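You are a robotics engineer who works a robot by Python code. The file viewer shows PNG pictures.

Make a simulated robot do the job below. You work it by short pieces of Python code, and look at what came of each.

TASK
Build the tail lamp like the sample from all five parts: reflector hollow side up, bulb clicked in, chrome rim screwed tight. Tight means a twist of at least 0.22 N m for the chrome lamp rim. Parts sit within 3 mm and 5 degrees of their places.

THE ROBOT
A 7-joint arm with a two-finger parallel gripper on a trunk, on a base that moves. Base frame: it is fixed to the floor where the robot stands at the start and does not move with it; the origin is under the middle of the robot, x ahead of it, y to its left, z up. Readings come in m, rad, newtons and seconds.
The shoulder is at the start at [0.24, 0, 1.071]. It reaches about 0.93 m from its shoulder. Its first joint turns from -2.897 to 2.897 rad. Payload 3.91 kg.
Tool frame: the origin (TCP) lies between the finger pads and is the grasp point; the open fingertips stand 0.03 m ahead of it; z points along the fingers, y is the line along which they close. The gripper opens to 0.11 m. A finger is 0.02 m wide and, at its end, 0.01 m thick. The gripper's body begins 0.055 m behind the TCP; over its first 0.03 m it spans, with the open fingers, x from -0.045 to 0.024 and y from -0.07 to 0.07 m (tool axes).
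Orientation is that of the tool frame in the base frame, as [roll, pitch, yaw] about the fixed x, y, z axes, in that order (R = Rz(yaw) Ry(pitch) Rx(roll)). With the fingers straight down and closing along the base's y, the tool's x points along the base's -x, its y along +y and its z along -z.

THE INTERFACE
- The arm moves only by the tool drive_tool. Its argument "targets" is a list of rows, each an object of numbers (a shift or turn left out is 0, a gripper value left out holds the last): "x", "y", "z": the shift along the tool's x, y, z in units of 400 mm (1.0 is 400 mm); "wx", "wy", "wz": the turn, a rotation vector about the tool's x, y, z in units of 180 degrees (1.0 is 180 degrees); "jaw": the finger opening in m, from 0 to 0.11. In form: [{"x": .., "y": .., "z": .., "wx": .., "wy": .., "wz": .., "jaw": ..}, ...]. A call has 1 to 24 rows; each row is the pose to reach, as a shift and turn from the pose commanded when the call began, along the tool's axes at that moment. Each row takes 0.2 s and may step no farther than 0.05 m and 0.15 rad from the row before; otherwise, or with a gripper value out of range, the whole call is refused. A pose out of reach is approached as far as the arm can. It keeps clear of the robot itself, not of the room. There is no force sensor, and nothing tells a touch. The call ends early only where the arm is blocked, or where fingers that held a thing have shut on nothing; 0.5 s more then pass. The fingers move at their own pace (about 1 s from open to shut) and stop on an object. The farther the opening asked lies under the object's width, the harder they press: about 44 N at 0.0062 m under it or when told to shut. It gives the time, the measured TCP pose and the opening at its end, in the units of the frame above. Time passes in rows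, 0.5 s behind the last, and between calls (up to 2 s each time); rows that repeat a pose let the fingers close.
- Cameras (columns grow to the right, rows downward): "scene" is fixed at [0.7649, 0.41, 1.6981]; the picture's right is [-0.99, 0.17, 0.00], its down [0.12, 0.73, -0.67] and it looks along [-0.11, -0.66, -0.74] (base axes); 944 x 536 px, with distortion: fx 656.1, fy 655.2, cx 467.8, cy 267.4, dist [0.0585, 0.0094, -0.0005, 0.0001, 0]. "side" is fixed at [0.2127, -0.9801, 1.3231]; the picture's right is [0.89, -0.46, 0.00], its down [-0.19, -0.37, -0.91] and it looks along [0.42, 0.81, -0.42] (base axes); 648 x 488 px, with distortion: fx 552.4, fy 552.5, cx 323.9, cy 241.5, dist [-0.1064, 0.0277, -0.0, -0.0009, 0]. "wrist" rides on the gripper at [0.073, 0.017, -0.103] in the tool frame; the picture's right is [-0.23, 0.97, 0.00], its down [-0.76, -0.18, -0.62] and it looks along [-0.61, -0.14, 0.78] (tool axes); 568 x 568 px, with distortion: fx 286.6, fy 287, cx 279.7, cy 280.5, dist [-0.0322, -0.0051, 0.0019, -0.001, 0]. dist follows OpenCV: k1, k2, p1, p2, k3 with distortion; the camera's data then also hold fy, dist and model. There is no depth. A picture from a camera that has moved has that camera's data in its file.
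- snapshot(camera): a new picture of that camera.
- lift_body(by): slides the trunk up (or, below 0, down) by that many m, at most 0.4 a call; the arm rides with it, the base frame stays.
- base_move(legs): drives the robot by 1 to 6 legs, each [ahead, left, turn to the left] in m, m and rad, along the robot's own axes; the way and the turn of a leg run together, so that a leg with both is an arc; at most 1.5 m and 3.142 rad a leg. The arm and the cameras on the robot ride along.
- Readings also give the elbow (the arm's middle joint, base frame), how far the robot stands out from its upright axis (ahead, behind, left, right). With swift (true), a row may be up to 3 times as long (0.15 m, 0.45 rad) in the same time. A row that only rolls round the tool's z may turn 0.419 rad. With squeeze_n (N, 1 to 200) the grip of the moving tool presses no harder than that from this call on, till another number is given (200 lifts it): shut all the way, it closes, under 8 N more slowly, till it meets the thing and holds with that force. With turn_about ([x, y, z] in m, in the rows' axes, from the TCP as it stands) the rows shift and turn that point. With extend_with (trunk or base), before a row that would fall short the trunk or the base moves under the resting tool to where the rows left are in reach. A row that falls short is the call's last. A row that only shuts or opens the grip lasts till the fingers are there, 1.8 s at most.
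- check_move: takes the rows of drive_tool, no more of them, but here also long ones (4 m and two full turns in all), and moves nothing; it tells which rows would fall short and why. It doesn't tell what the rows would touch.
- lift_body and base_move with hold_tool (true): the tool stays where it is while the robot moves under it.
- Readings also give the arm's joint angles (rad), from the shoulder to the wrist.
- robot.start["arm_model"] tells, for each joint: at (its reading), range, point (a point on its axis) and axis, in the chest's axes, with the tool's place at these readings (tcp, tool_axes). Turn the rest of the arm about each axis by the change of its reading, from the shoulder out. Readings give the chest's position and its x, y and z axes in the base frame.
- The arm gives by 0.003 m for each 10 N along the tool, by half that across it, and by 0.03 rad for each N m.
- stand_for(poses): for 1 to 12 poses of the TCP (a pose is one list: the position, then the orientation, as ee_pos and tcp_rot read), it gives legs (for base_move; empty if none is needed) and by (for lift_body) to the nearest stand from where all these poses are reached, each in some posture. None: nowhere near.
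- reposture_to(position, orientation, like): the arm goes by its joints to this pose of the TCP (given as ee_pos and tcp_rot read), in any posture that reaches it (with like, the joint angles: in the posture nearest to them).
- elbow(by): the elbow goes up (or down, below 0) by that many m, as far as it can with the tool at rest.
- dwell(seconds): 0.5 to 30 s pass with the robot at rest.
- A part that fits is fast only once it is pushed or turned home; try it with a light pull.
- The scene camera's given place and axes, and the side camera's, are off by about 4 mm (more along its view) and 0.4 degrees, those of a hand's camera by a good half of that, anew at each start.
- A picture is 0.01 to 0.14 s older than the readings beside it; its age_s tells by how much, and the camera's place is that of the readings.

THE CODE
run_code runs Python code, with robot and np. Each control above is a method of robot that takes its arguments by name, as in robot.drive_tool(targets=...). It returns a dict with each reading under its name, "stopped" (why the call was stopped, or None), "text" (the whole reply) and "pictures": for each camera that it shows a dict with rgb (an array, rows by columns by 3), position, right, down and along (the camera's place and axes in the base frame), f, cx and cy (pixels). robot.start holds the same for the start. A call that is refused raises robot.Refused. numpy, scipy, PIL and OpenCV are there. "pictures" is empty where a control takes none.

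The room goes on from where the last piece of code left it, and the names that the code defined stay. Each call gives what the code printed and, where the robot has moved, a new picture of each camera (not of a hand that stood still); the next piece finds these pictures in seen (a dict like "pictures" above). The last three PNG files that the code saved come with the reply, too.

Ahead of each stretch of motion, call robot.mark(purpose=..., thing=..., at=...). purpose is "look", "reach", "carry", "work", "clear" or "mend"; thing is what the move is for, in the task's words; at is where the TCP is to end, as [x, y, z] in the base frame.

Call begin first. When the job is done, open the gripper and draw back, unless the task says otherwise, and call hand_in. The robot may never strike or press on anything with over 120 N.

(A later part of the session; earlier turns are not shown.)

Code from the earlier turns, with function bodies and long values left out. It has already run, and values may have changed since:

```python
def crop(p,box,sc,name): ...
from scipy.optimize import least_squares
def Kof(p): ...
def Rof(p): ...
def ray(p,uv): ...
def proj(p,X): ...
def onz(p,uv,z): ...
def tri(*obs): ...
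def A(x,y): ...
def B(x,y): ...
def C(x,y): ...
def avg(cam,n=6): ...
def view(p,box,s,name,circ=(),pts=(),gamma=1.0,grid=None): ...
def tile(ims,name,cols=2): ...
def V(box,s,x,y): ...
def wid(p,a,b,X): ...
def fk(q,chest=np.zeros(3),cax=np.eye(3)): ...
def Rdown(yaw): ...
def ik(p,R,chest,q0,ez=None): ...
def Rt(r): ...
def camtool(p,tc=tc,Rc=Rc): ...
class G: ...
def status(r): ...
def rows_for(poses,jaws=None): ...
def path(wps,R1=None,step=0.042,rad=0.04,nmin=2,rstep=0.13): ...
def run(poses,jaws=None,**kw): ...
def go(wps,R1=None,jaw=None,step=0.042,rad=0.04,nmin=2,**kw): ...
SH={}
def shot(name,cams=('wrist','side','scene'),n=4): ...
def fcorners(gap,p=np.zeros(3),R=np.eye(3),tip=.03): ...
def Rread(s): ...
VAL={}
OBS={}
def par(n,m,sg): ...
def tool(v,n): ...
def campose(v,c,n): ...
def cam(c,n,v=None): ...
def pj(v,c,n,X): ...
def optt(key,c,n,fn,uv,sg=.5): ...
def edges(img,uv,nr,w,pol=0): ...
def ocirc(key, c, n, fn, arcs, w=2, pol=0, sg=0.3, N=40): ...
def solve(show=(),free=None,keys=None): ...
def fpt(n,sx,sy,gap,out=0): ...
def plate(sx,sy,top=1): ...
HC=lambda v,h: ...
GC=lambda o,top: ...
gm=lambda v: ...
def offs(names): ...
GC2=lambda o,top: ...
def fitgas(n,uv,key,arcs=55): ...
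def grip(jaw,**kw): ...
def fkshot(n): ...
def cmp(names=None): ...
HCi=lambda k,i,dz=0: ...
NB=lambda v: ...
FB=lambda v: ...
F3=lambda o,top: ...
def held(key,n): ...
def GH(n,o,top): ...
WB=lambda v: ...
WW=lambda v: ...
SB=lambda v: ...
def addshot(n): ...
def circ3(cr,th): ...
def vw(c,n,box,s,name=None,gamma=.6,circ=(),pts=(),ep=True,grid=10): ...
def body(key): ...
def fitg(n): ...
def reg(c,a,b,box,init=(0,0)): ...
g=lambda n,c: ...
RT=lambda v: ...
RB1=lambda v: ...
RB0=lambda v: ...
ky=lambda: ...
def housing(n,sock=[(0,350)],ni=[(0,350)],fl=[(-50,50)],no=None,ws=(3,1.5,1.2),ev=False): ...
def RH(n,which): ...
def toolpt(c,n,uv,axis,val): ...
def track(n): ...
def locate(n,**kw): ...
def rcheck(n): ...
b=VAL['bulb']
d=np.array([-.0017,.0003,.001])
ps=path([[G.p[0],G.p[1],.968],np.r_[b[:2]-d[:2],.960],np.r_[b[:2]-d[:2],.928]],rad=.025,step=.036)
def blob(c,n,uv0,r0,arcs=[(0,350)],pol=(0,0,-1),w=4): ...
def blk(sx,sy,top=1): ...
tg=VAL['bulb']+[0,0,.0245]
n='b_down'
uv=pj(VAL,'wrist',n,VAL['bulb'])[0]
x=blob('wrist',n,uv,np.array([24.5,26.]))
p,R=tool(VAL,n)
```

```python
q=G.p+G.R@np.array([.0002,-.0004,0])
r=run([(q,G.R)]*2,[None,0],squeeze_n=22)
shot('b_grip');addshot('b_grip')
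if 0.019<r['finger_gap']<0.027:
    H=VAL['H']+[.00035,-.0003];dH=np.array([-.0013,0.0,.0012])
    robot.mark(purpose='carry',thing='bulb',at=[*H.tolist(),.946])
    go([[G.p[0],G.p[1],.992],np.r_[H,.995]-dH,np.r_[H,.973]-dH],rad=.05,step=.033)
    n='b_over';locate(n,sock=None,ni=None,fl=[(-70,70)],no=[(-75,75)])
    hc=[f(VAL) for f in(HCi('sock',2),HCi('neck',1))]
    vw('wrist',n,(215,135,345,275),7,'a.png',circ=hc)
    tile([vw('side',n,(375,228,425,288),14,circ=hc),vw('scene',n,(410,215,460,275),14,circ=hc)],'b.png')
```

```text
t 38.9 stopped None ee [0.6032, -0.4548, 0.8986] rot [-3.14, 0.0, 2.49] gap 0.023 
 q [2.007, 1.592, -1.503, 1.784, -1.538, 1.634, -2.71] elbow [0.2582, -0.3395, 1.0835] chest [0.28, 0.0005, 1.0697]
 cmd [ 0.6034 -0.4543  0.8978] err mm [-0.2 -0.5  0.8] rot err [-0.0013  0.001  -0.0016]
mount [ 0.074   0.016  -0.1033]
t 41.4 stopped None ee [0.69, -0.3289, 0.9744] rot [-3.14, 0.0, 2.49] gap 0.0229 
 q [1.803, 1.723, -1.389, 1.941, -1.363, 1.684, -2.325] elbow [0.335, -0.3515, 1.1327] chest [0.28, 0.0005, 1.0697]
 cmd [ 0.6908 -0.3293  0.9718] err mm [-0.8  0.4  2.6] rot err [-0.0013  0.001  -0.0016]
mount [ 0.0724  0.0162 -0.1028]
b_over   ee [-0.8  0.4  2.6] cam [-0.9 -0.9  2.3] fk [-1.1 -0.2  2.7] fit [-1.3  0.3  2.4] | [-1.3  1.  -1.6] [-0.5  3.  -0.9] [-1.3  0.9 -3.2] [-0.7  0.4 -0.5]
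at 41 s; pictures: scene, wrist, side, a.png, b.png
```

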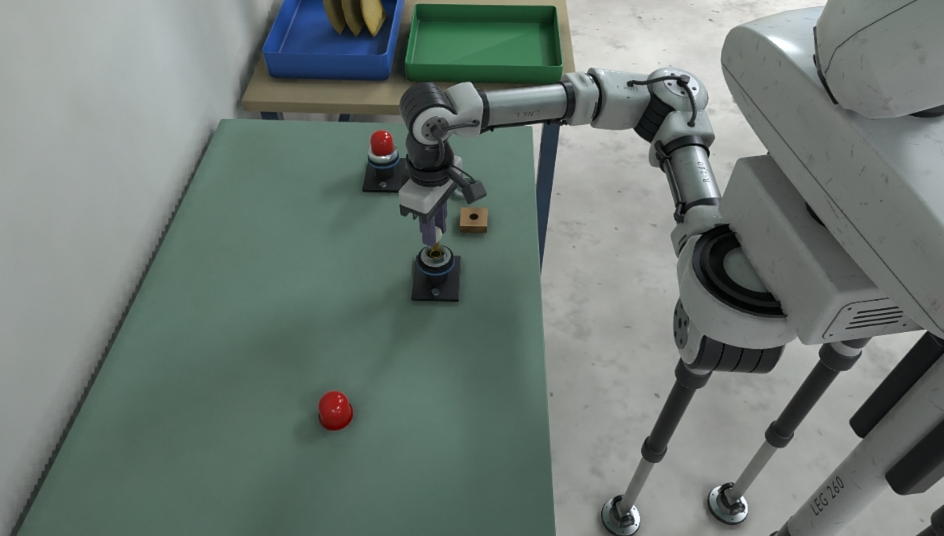

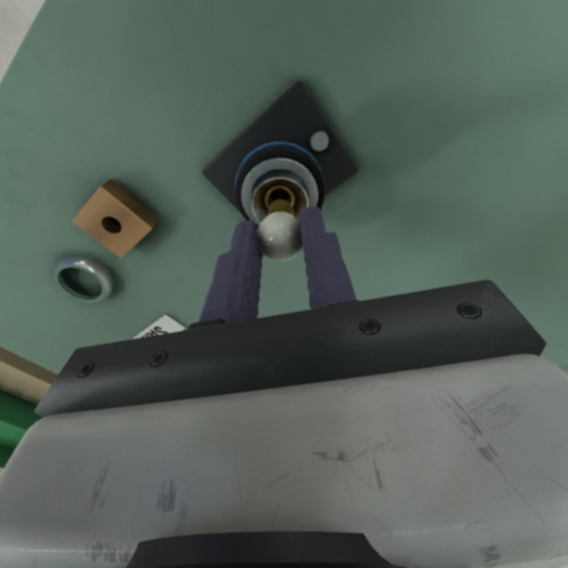

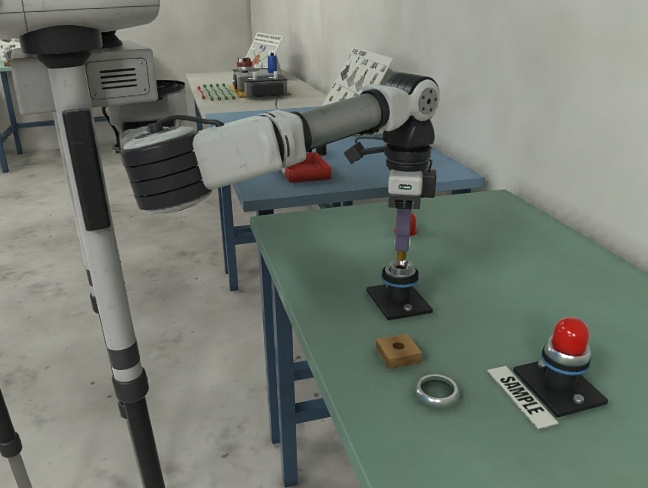

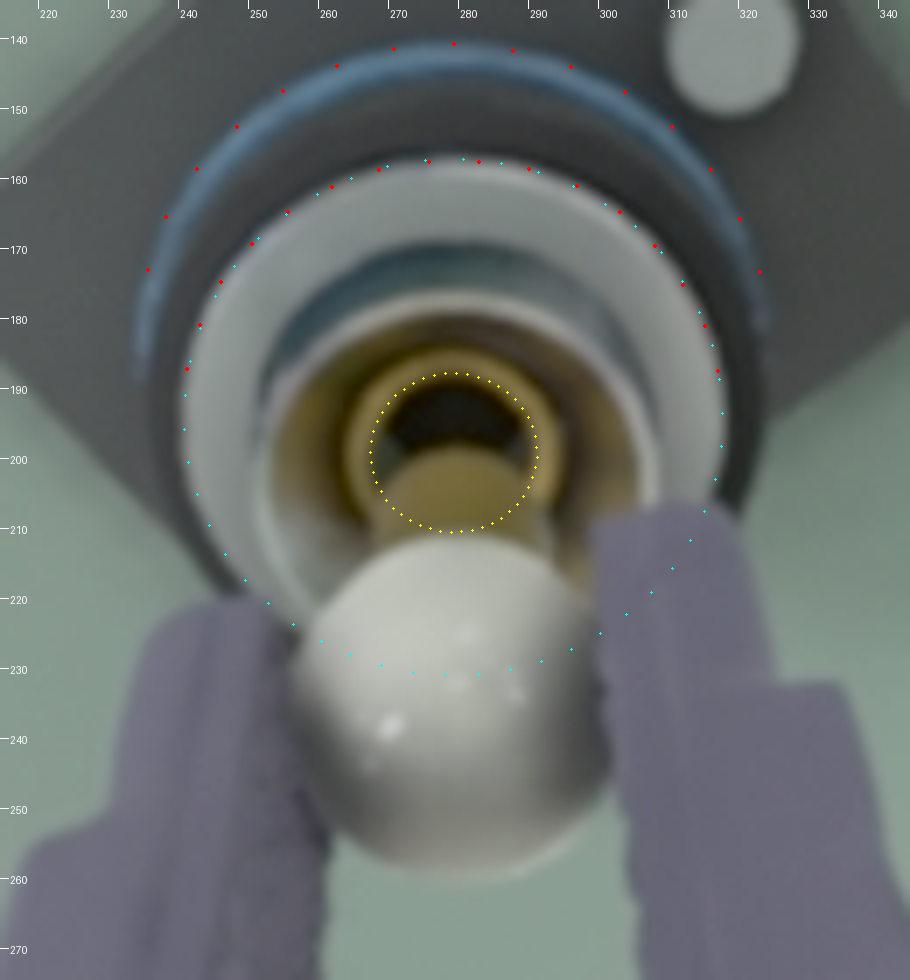

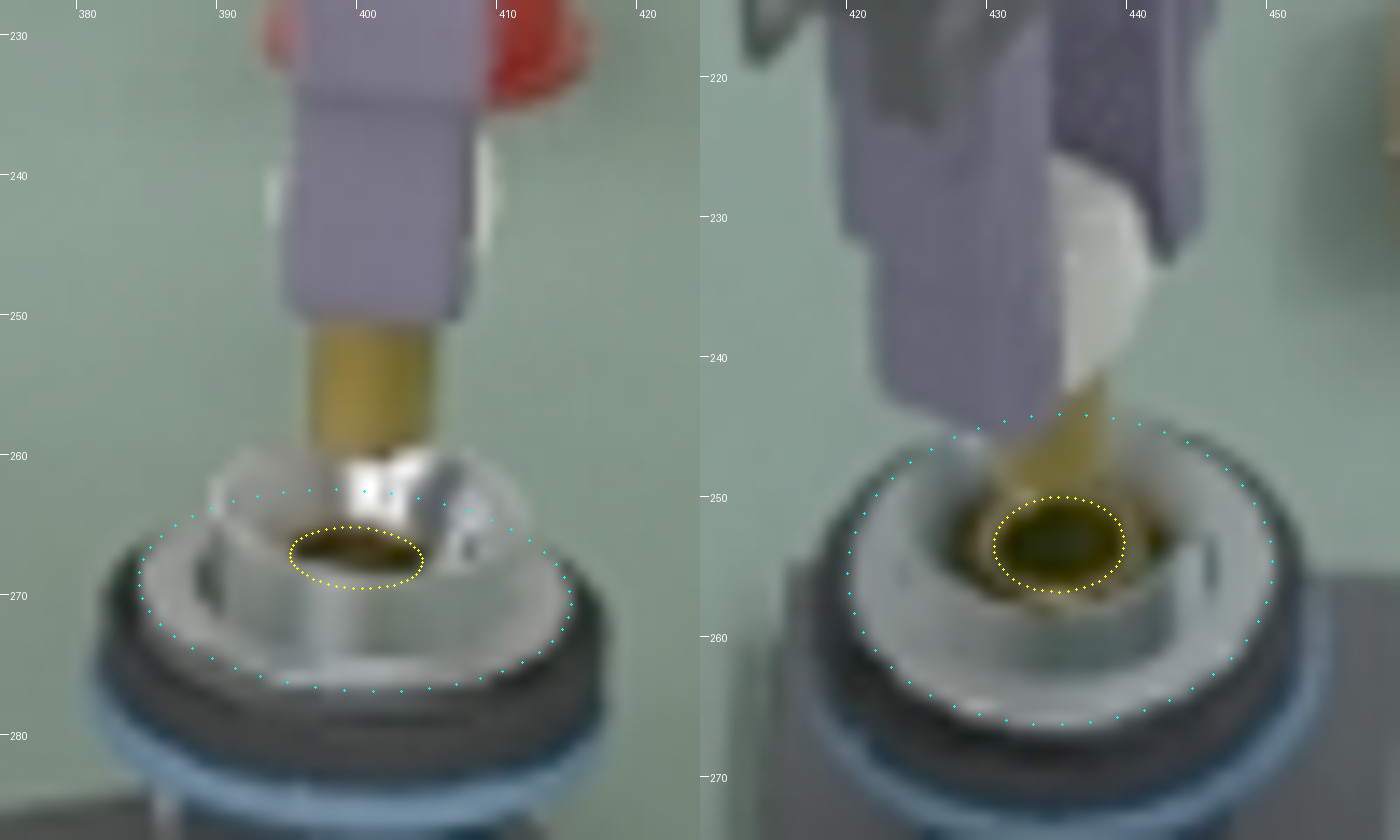

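```python
n='b_over'
housing(n,sock=[(-85,85)],ni=None,fl=[(-70,70)],no=[(-90,90)],ws=(1.2,))
par('bb',[.0002,0,.056],[.001,.001,.003]);par('bbr',.0072,.0005);par('bc',[.0002,0,.0244],[.001,.0002,.0004])
BB=lambda n:(lambda v:(*held('bb',n)(v),v['bbr'][0]))
def BM(n,h): return lambda v:(*(held('bb',n)(v)+(held('bc',n)(v)-held('bb',n)(v))*h/.032),v['bbr'][0])
x=blob('wrist',n,(279.6,235.6),np.array([24.3,24.9]),[(-55,45),(140,220)],0,2);print(x);optt('bc','wrist',n,held('bc',n),x[:2],.3)
for w in(2.5,1.2):
    ocirc('bb','wrist',n,BB(n),[(-50,50)],w,(-1,-1,0),N=90)
    ocirc('bb','side',n,BB(n),[(-70,70)],1.5,(-1,-1,2),N=40)
    for i,h in enumerate((.003,.006,.009)): ocirc(f'bm{i}','side',n,BM(n,h),[(-92,-88),(88,92)],1.3,(-1,0,2))
    ocirc('bb','scene',n,BB(n),[(-90,-50),(50,90)],1.2,(-1,-1,2),sg=.5)
    solve(['bb','bbr','bc'],free=['bb','bbr','bc','T'+n],keys=[k for k in OBS if k[2]==n])
cmp([n]);print(held('bb',n)(VAL),'H-held',VAL['H']-held('bb',n)(VAL)[:2])
hc=[f(VAL) for f in(HCi('sock',2),BB(n))]
tile([vw('wrist',n,(250,175,310,235),10,circ=hc),vw('side',n,(385,243,415,273),20,circ=hc),vw('scene',n,(420,232,450,262),20,circ=hc)],'b.png',3)
```

```text
[279.7256 235.3493  22.9193  24.3076]
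no edges bb side b_over
bb [-0.0004  0.      0.0561] +-mm [0.15 0.16 0.49]
bbr [0.0072] +-mm [0.1]
bc [ 0.0002 -0.      0.0244] +-mm [0.26 0.13 0.38]
bad: [(('trkcorner', 'scene', 'b_over'), 1.3)]
bb [-0.0001  0.0003  0.0545] +-mm [0.14 0.15 0.36]
bbr [0.0073] +-mm [0.1]
bc [ 0.     -0.0001  0.0246] +-mm [0.26 0.13 0.37]
bad: [(('trkcorner', 'scene', 'b_over'), 1.6), (('bb', 'side', 'b_over'), 2.1)]
b_over   ee [-0.8  0.4  2.6] cam [-0.9 -0.9  2.3] fk [-1.1 -0.2  2.7] fit [-1.2  0.4  2.3] | [-1.3  1.  -1.6] [-0.5  3.  -0.9] [-1.3  0.9 -3.2] [-0.3  0.6 -0.6]
[ 0.6898 -0.3288  0.9196] H-held [-0.0006 -0.0003]
at 41 s; pictures: b.png
```

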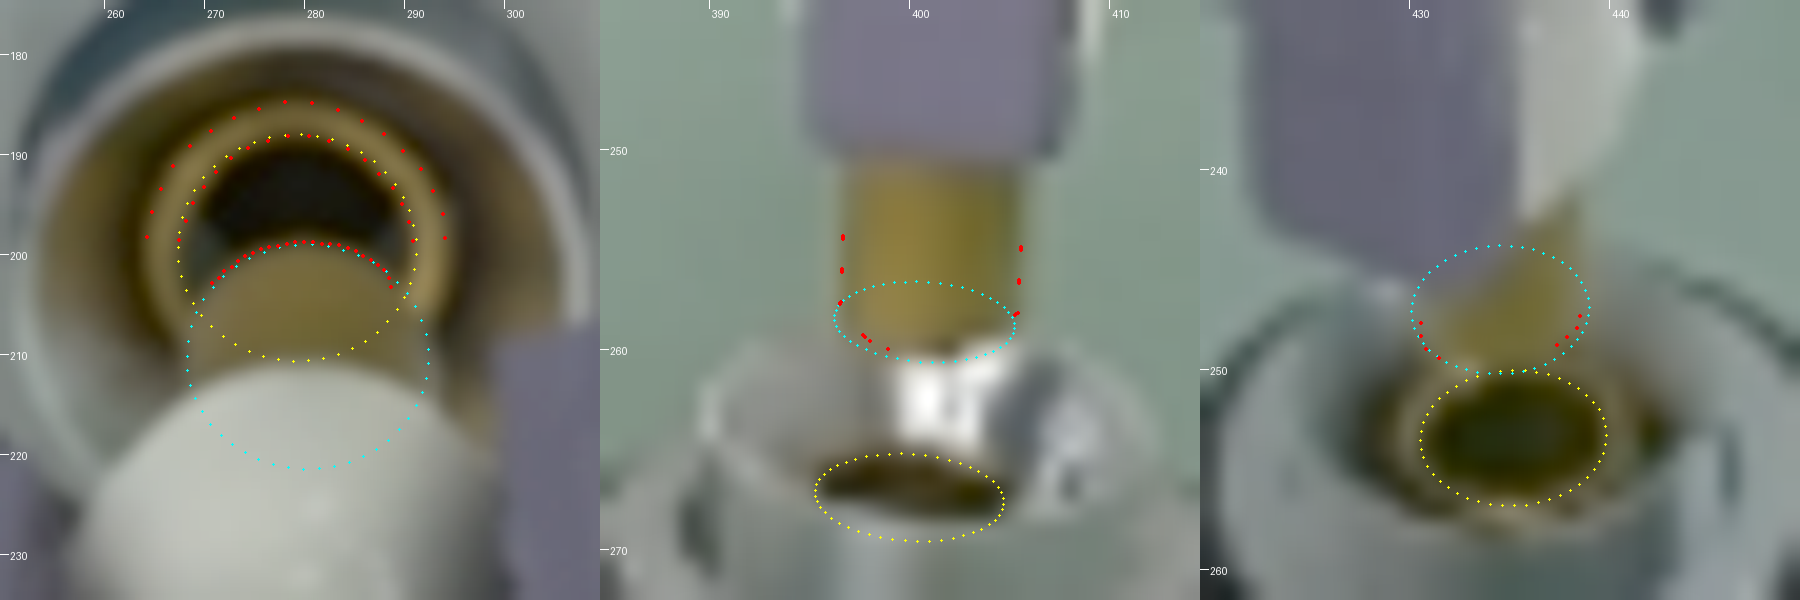

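```python
OBS.pop(('bb','side','b_over'));OBS[('bbz','x','b_over')]=lambda v:np.array([(v['bb'][2]-.0545)/.0003])
go([G.p+[-.0003,-.00055,-.0140]],step=.007)
def bcheck(n):
    locate(n,sock=[(-60,60)] if held('bb','b_over')(VAL)[2]+G.p[2]-SH['b_over']['cmd'][0][2]>.899 else None,ni=None,fl=[(-65,65)],no=[(-65,65)])
    print(held('bb',n)(VAL),'H-held',VAL['H']-held('bb',n)(VAL)[:2],'glass',blob('wrist',n,(279.7,235.4),np.array([23,24.3]),[(-55,45),(140,220)],0,3))
    hc=[f(VAL) for f in(HCi('sock',2),BB(n))]
    tile([vw('wrist',n,(230,165,330,270),6,circ=hc,ep=False),vw('side',n,(377,237,423,283),13,circ=hc),vw('scene',n,(412,225,458,271),13,circ=hc)],'b.png',3)
bcheck('b_mouth')
```

```text
t 42.4 stopped None ee [0.6898, -0.3302, 0.9601] rot [-3.14, 0.0, 2.49] gap 0.0229 
 q [1.805, 1.705, -1.414, 1.95, -1.389, 1.667, -2.325] elbow [0.3289, -0.352, 1.124] chest [0.28, 0.0005, 1.0697]
 cmd [ 0.6905 -0.3299  0.9578] err mm [-0.7 -0.3  2.3] rot err [-0.0013  0.001  -0.0016]
mount [ 0.0743  0.0166 -0.102 ]
b_mouth  ee [-0.7 -0.3  2.3] cam [-2.  -0.1  1.2] fk [-0.9 -0.7  2.2] fit [-1.1 -0.3  1.9] | [-1.3  1.  -1.6] [-0.4  2.8  0.2] [-2.   1.4 -2.6] [-0.9  0.8 -0.9]
[ 0.6896 -0.3301  0.9052] H-held [-0.0005  0.0011] glass [279.8258 235.1436  23.2895  24.0277]
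at 42 s; pictures: scene, wrist, side, b.png
```

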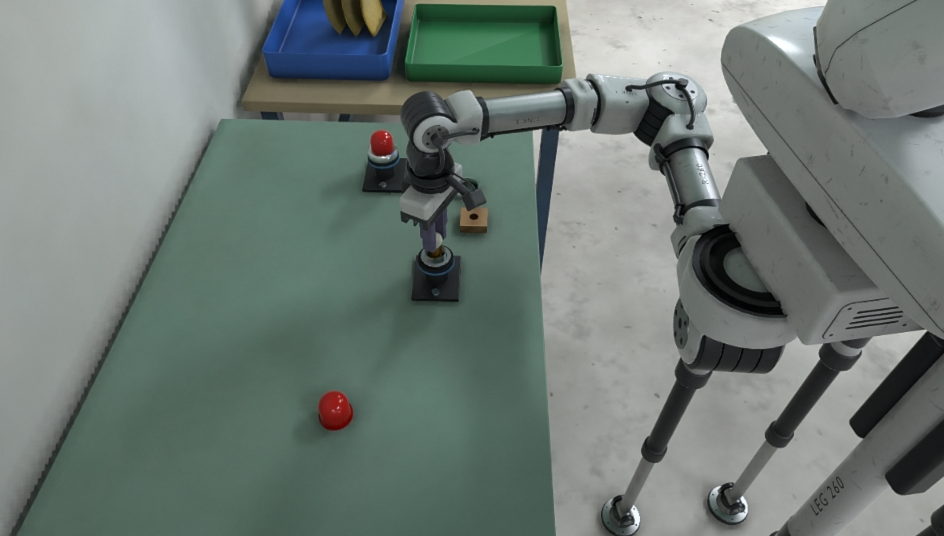

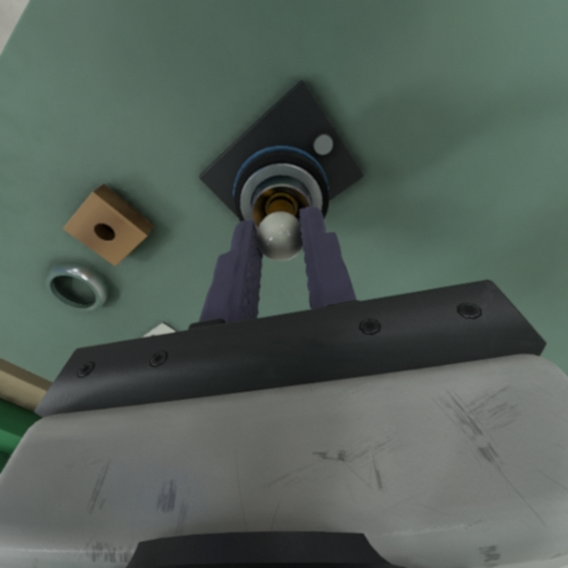

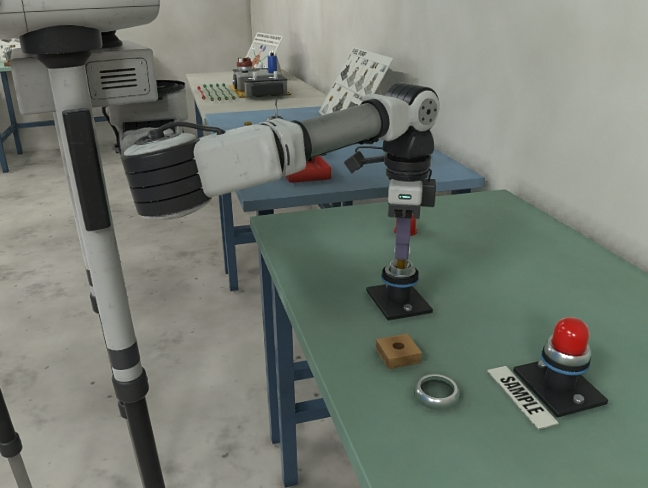

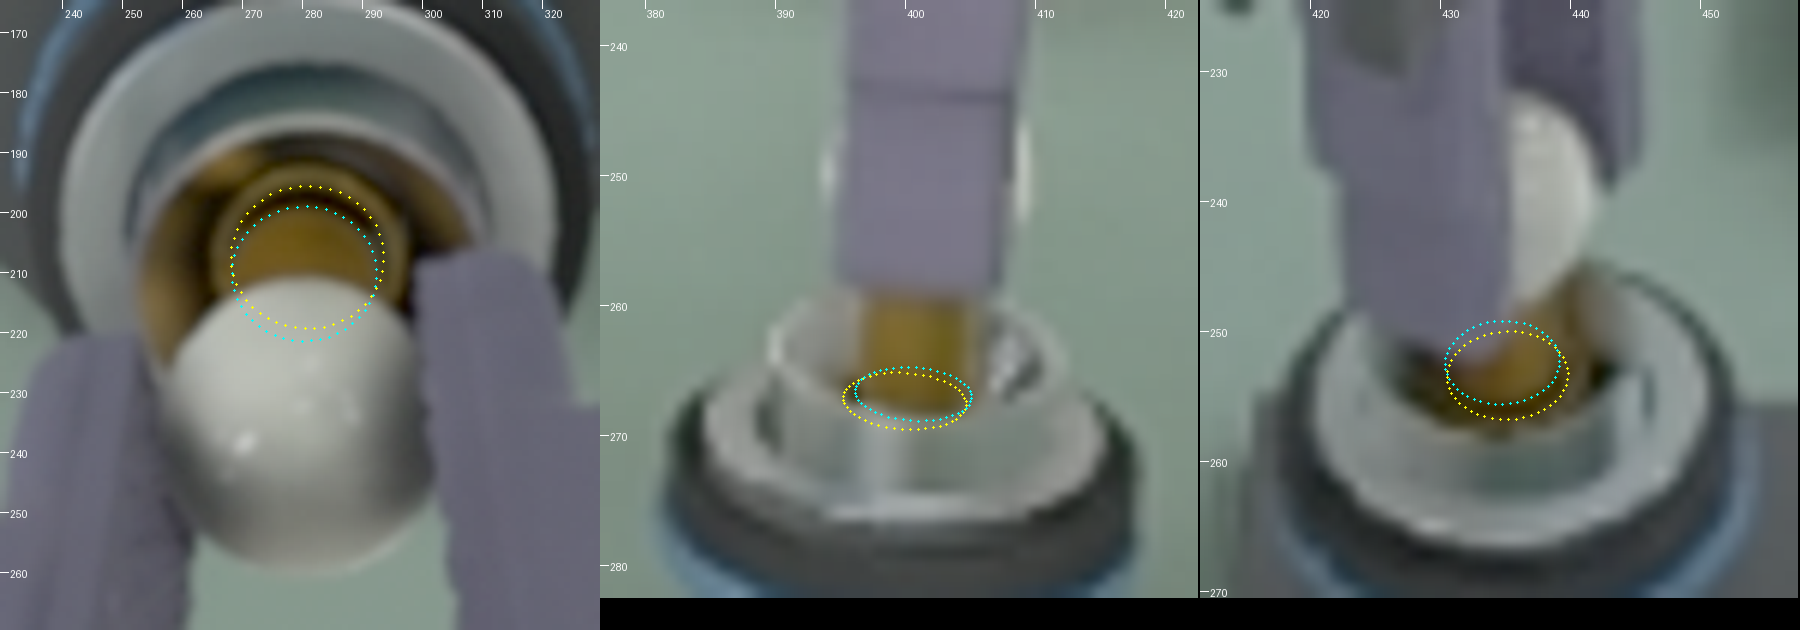

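```python
c0=G.p.copy();dxy=np.array([-.0003,.0008])
run([(c0+np.r_[dxy,0],G.R),(c0+np.r_[dxy,-.0012],G.R),(c0+np.r_[dxy,-.004],G.R)])
bcheck('b_in')
```

```text
t 43.2 stopped None ee [0.688, -0.3281, 0.9555] rot [-3.14, 0.0, 2.49] gap 0.0229 
 q [1.808, 1.7, -1.419, 1.957, -1.395, 1.663, -2.321] elbow [0.3294, -0.3513, 1.123] chest [0.2801, 0.0004, 1.0697]
 cmd [ 0.6902 -0.3291  0.9538] err mm [-2.2  1.   1.7] rot err [-0.0013  0.001  -0.0016]
mount [ 0.0716  0.0164 -0.1028]
b_in     ee [-2.2  1.   1.7] cam [-1.5 -0.8  1.5] fk [-1.6 -0.7  2.7] fit [-1.6  0.1  2.3] | [-1.3  1.  -1.6] [-1.5  1.9 -1.6] [-2.   1.3 -3.9] [-1.2  1.7 -0.8]
[ 0.6887 -0.3289  0.9016] H-held [ 0.0004 -0.0002] glass [279.8547 235.173   23.3753  24.0044]
at 43 s; pictures: scene, wrist, side, b.png
```

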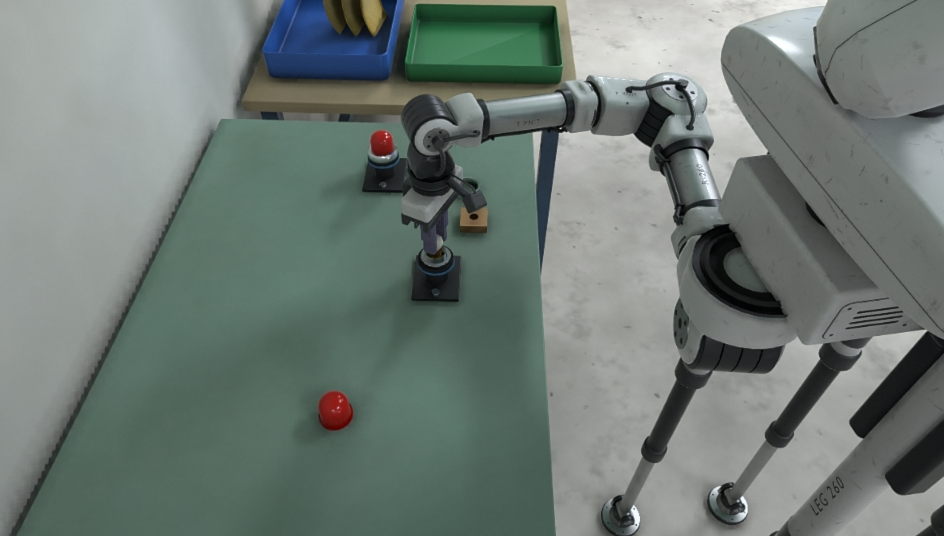

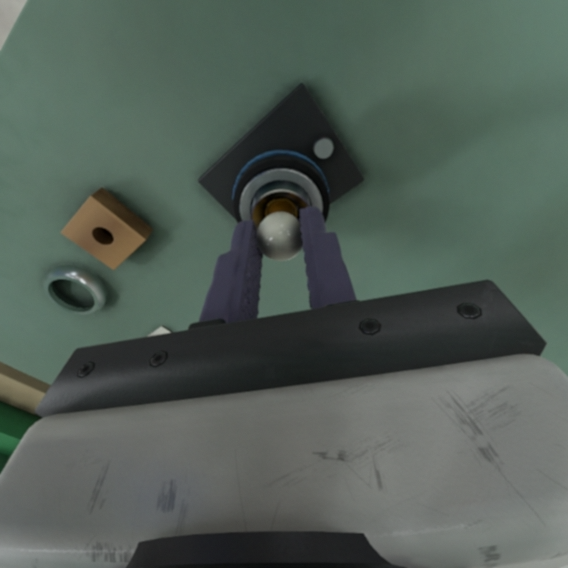

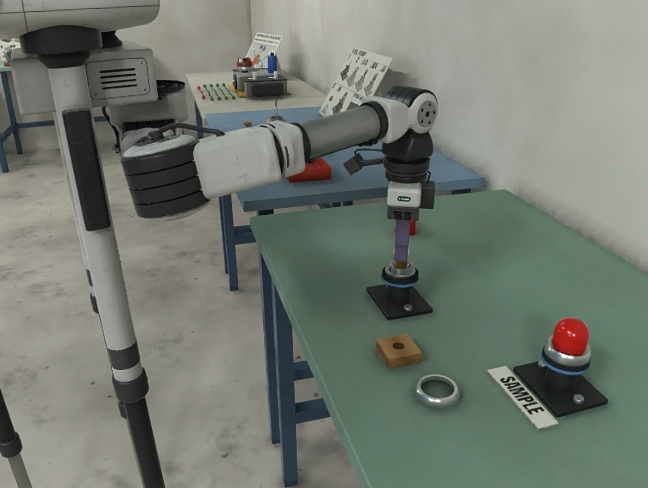

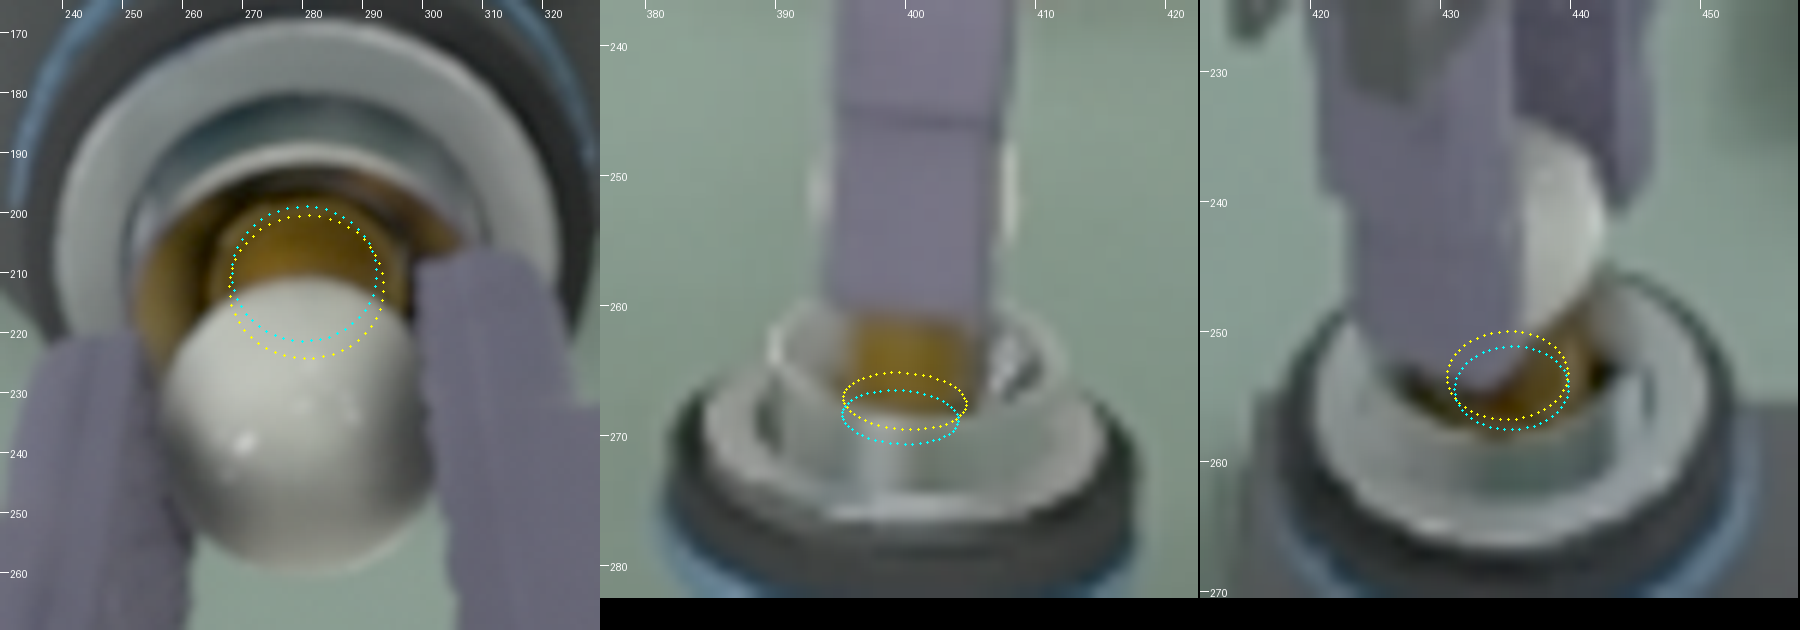

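```python
robot.mark(purpose='work',thing='bulb',at=[.689,-.329,.9435])
go([G.p+[.0003,-.0002,-.0171]],step=.005)
bcheck('b_push')
```

```text
t 44.4 stopped None ee [0.6886, -0.328, 0.9451] rot [-3.139, 0.003, 2.49] gap 0.0229 
 q [1.805, 1.686, -1.442, 1.962, -1.417, 1.648, -2.32] elbow [0.3325, -0.3551, 1.1171] chest [0.2783, -0.0001, 1.0709]
 cmd [ 0.6905 -0.3293  0.9367] err mm [-1.9  1.3  8.4] rot err [-0.0039 -0.0008 -0.0016]
mount [ 0.0728  0.0178 -0.1026]
b_push   ee [-1.9  1.3  8.4] cam [-1.5  1.6  7.7] fk [-0.5 -0.4  7.4] fit [-1.4  0.4  8.3] | [-3.9 -0.8 -1.6] [-2.1  3.3  0.4] [-2.7  2.5 -1.6] [-3.4  1.7 -0.3]
[ 0.6892 -0.3289  0.8904] H-held [-0.0001 -0.0001] glass [279.7341 235.2114  23.5766  23.9102]
at 44 s; pictures: scene, wrist, side, b.png
```

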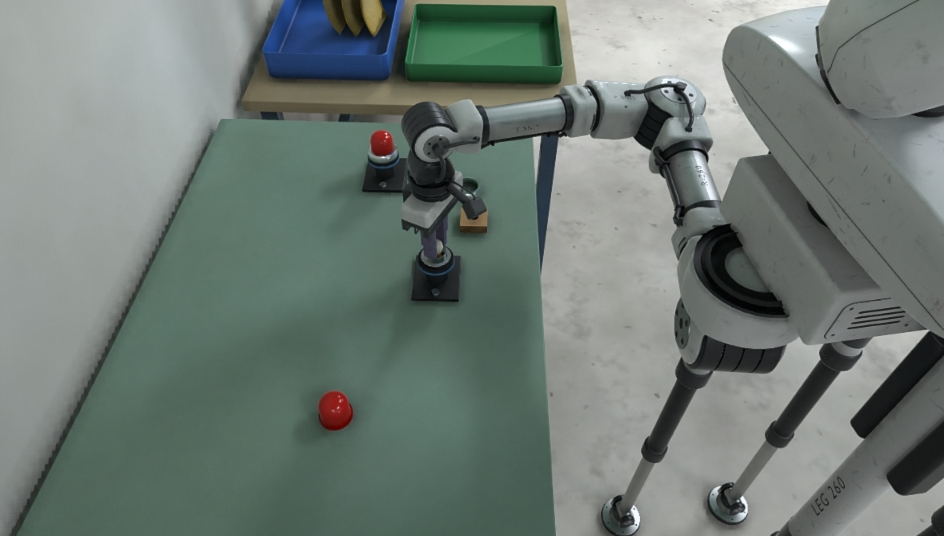

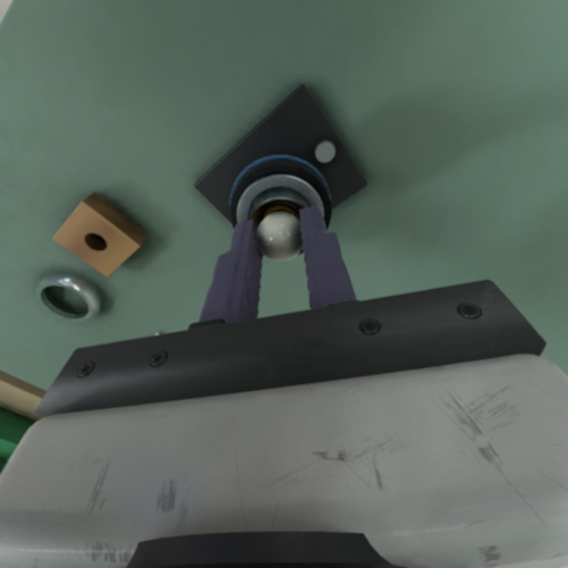

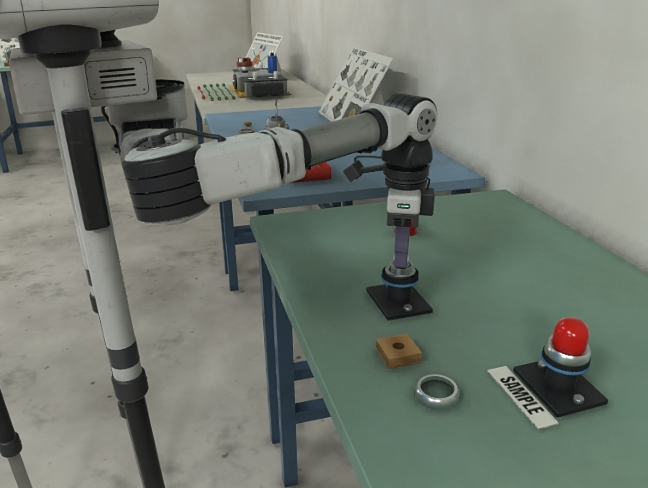

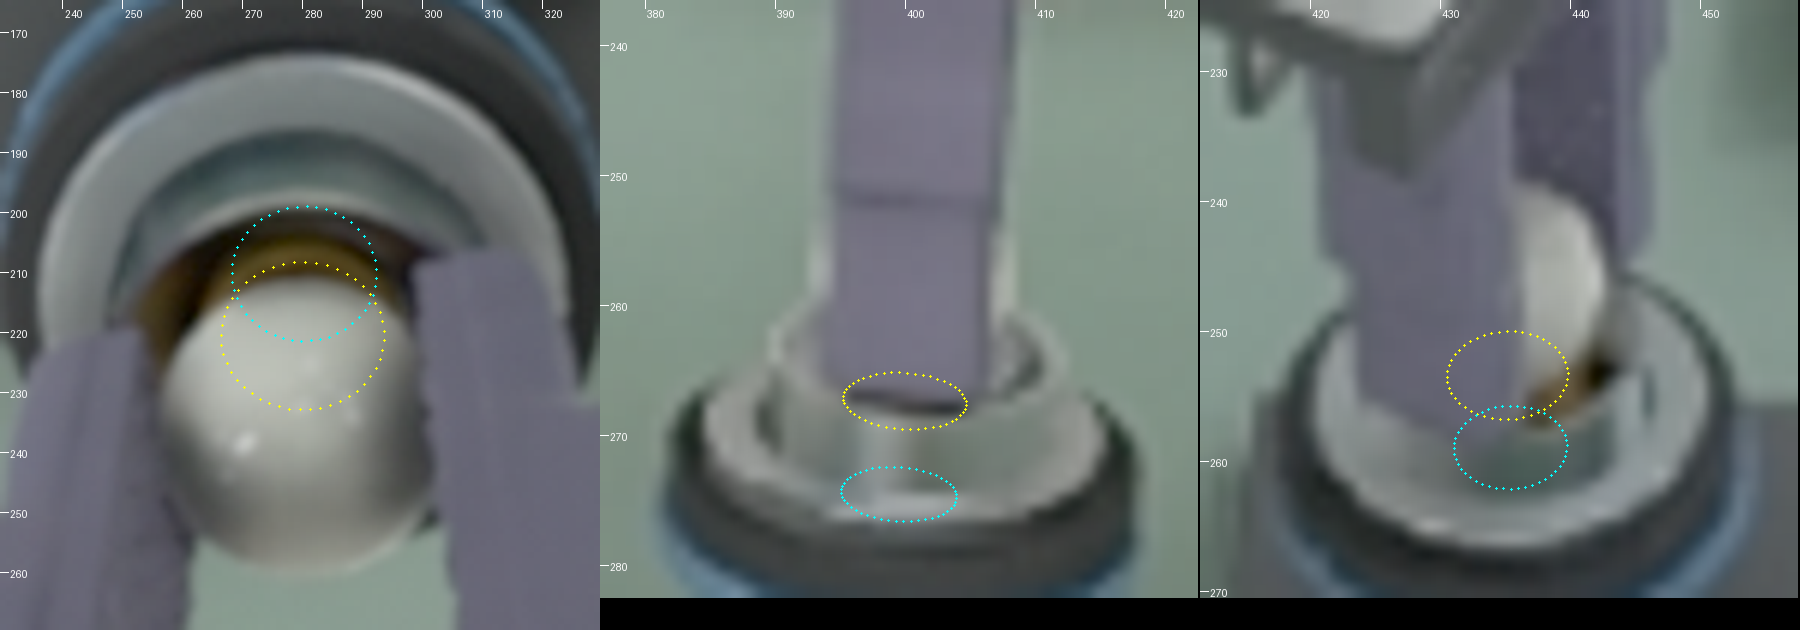

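```python
c0=G.p.copy()
run([(c0+[0,0,-.0018],G.R),(c0+[0,0,-.0036],G.R)])
bcheck('b_push2')
```

```text
t 45.2 stopped None ee [0.6899, -0.3289, 0.9423] rot [-3.139, 0.005, 2.49] gap 0.0229 
 q [1.805, 1.682, -1.447, 1.963, -1.424, 1.644, -2.32] elbow [0.3324, -0.3582, 1.1158] chest [0.2783, -0.0002, 1.0705]
 cmd [ 0.6905 -0.3293  0.9331] err mm [-0.6  0.4  9.2] rot err [-0.0051 -0.0024 -0.0016]
mount [ 0.0738  0.0167 -0.1026]
b_push2  ee [-0.6  0.4  9.2] cam [-1.6  0.5  8.5] fk [-0.2 -0.8  8.1] fit [-1.2  0.2  8.7] | [-5.1 -2.4 -1.6] [-3.8  2.4  2.9] [-4.   1.4 -1.7] [-4.9 -0.   1.1]
[ 0.6896 -0.3291  0.8872] H-held [-0.0004  0.0001] glass [279.8352 237.573   23.8387  24.1472]
at 45 s; pictures: scene, wrist, side, b.png
```

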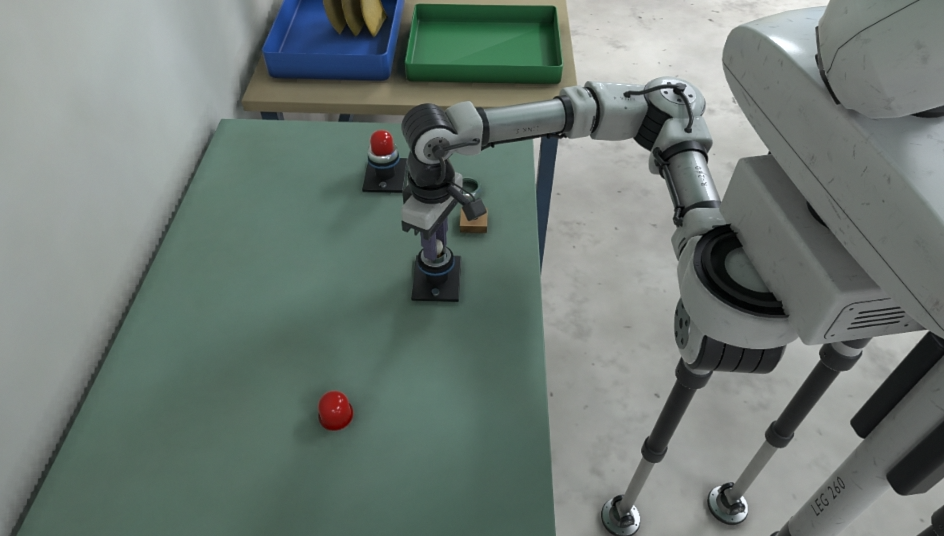

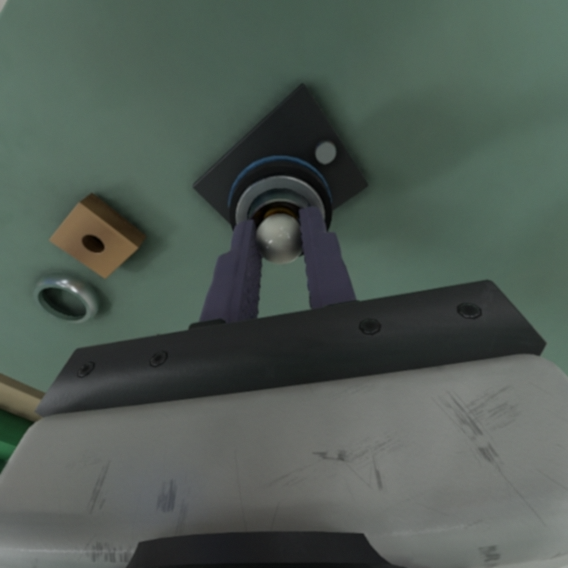

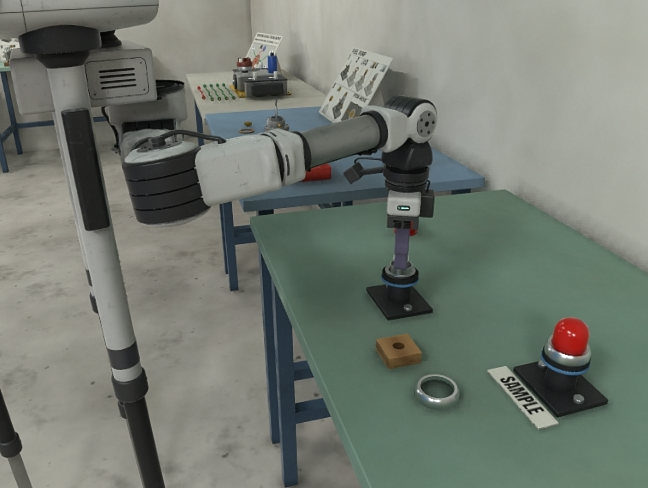

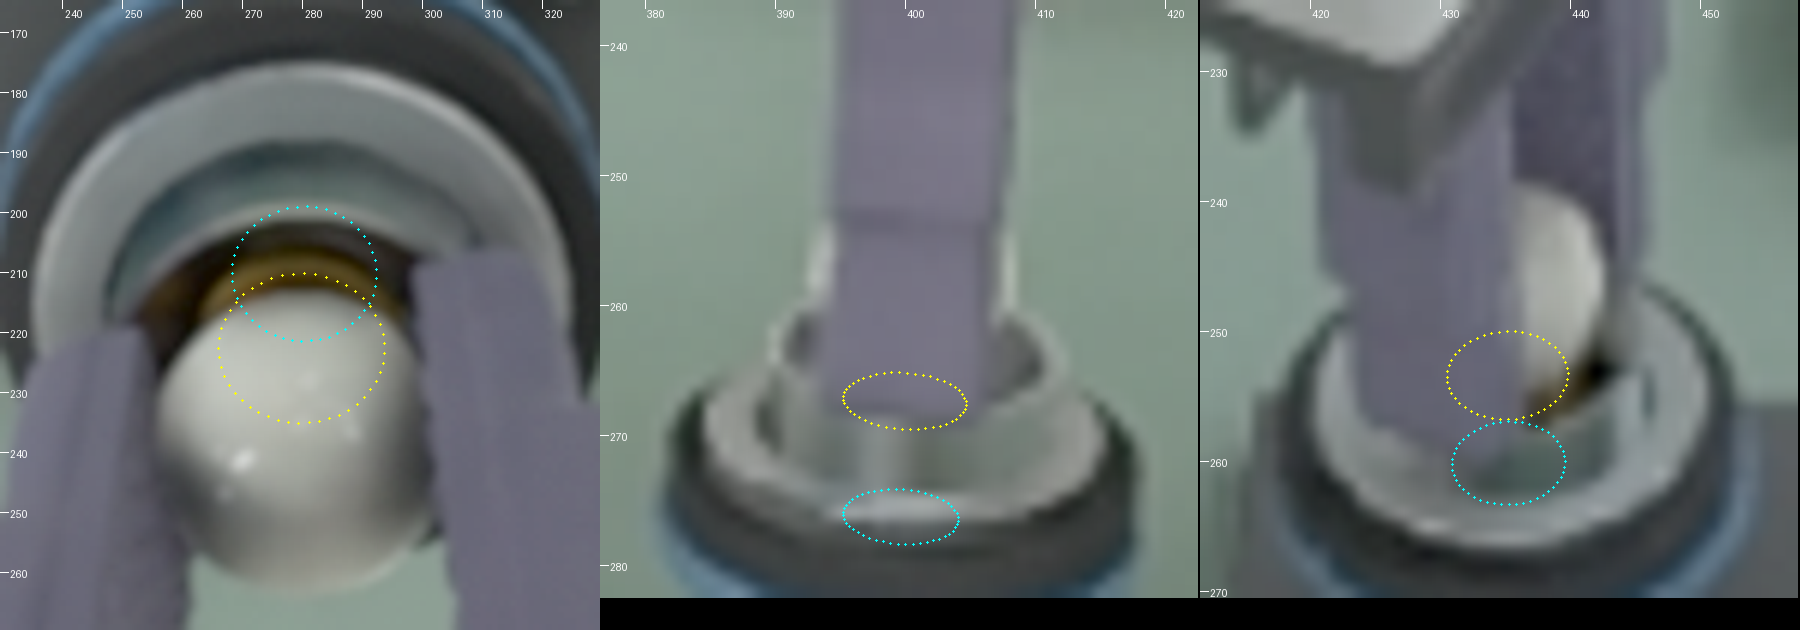

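```python
c0=G.p.copy()
run([(c0+[0,0,.0035],G.R),(c0+[0,0,.007],G.R),(c0+[0,0,.0095],G.R)])
bcheck('b_pull')
for m in('b_push','b_push2','b_pull'):
    x=blob('wrist',m,(279.7,236.4),np.array([23.6,24.1]),[(-55,45),(140,220)],0,3)
    o,dv=ray(cam('wrist',m),x[:2]);t=((VAL['H']-o[:2])@dv[:2])/(dv[:2]@dv[:2]);print(m,'tool z',tool(VAL,m)[0][2],'bulb centre',o+t*dv)
print(reg('scene','b_push2','b_pull',(437,237,443,246)))
```

```text
t 46.0 stopped None ee [0.69, -0.329, 0.9419] rot [-3.141, 0.001, 2.49] gap 0.0228 
 q [1.808, 1.684, -1.445, 1.965, -1.419, 1.644, -2.32] elbow [0.3298, -0.3555, 1.114] chest [0.2797, 0.0005, 1.0708]
 cmd [ 0.6905 -0.3293  0.9426] err mm [-0.5  0.3 -0.7] rot err [-0.0011 -0.0004 -0.0016]
mount [ 0.0724  0.0163 -0.1017]
b_pull   ee [-0.5  0.3 -0.7] cam [-0.6 -0.9 -2.2] fk [-1.2 -0.3 -0.3] fit [-1.1  0.1 -1.4] | [-1.1 -0.4 -1.6] [-0.9  3.2  1.2] [-1.7  1.1 -2.1] [-1.7  1.4  0.4]
[ 0.6896 -0.3291  0.8867] H-held [-0.0004  0.0001] glass [279.89   237.6761  24.0549  23.9727]
b_push tool z 0.944972458996644 bulb centre [ 0.689  -0.3291  0.9199]
b_push2 tool z 0.9417594394560688 bulb centre [ 0.689  -0.3291  0.9198]
b_pull tool z 0.9412465646800748 bulb centre [ 0.6891 -0.3291  0.9197]
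[0.0608 0.0746]
at 46 s; pictures: scene, wrist, side, b.png
```

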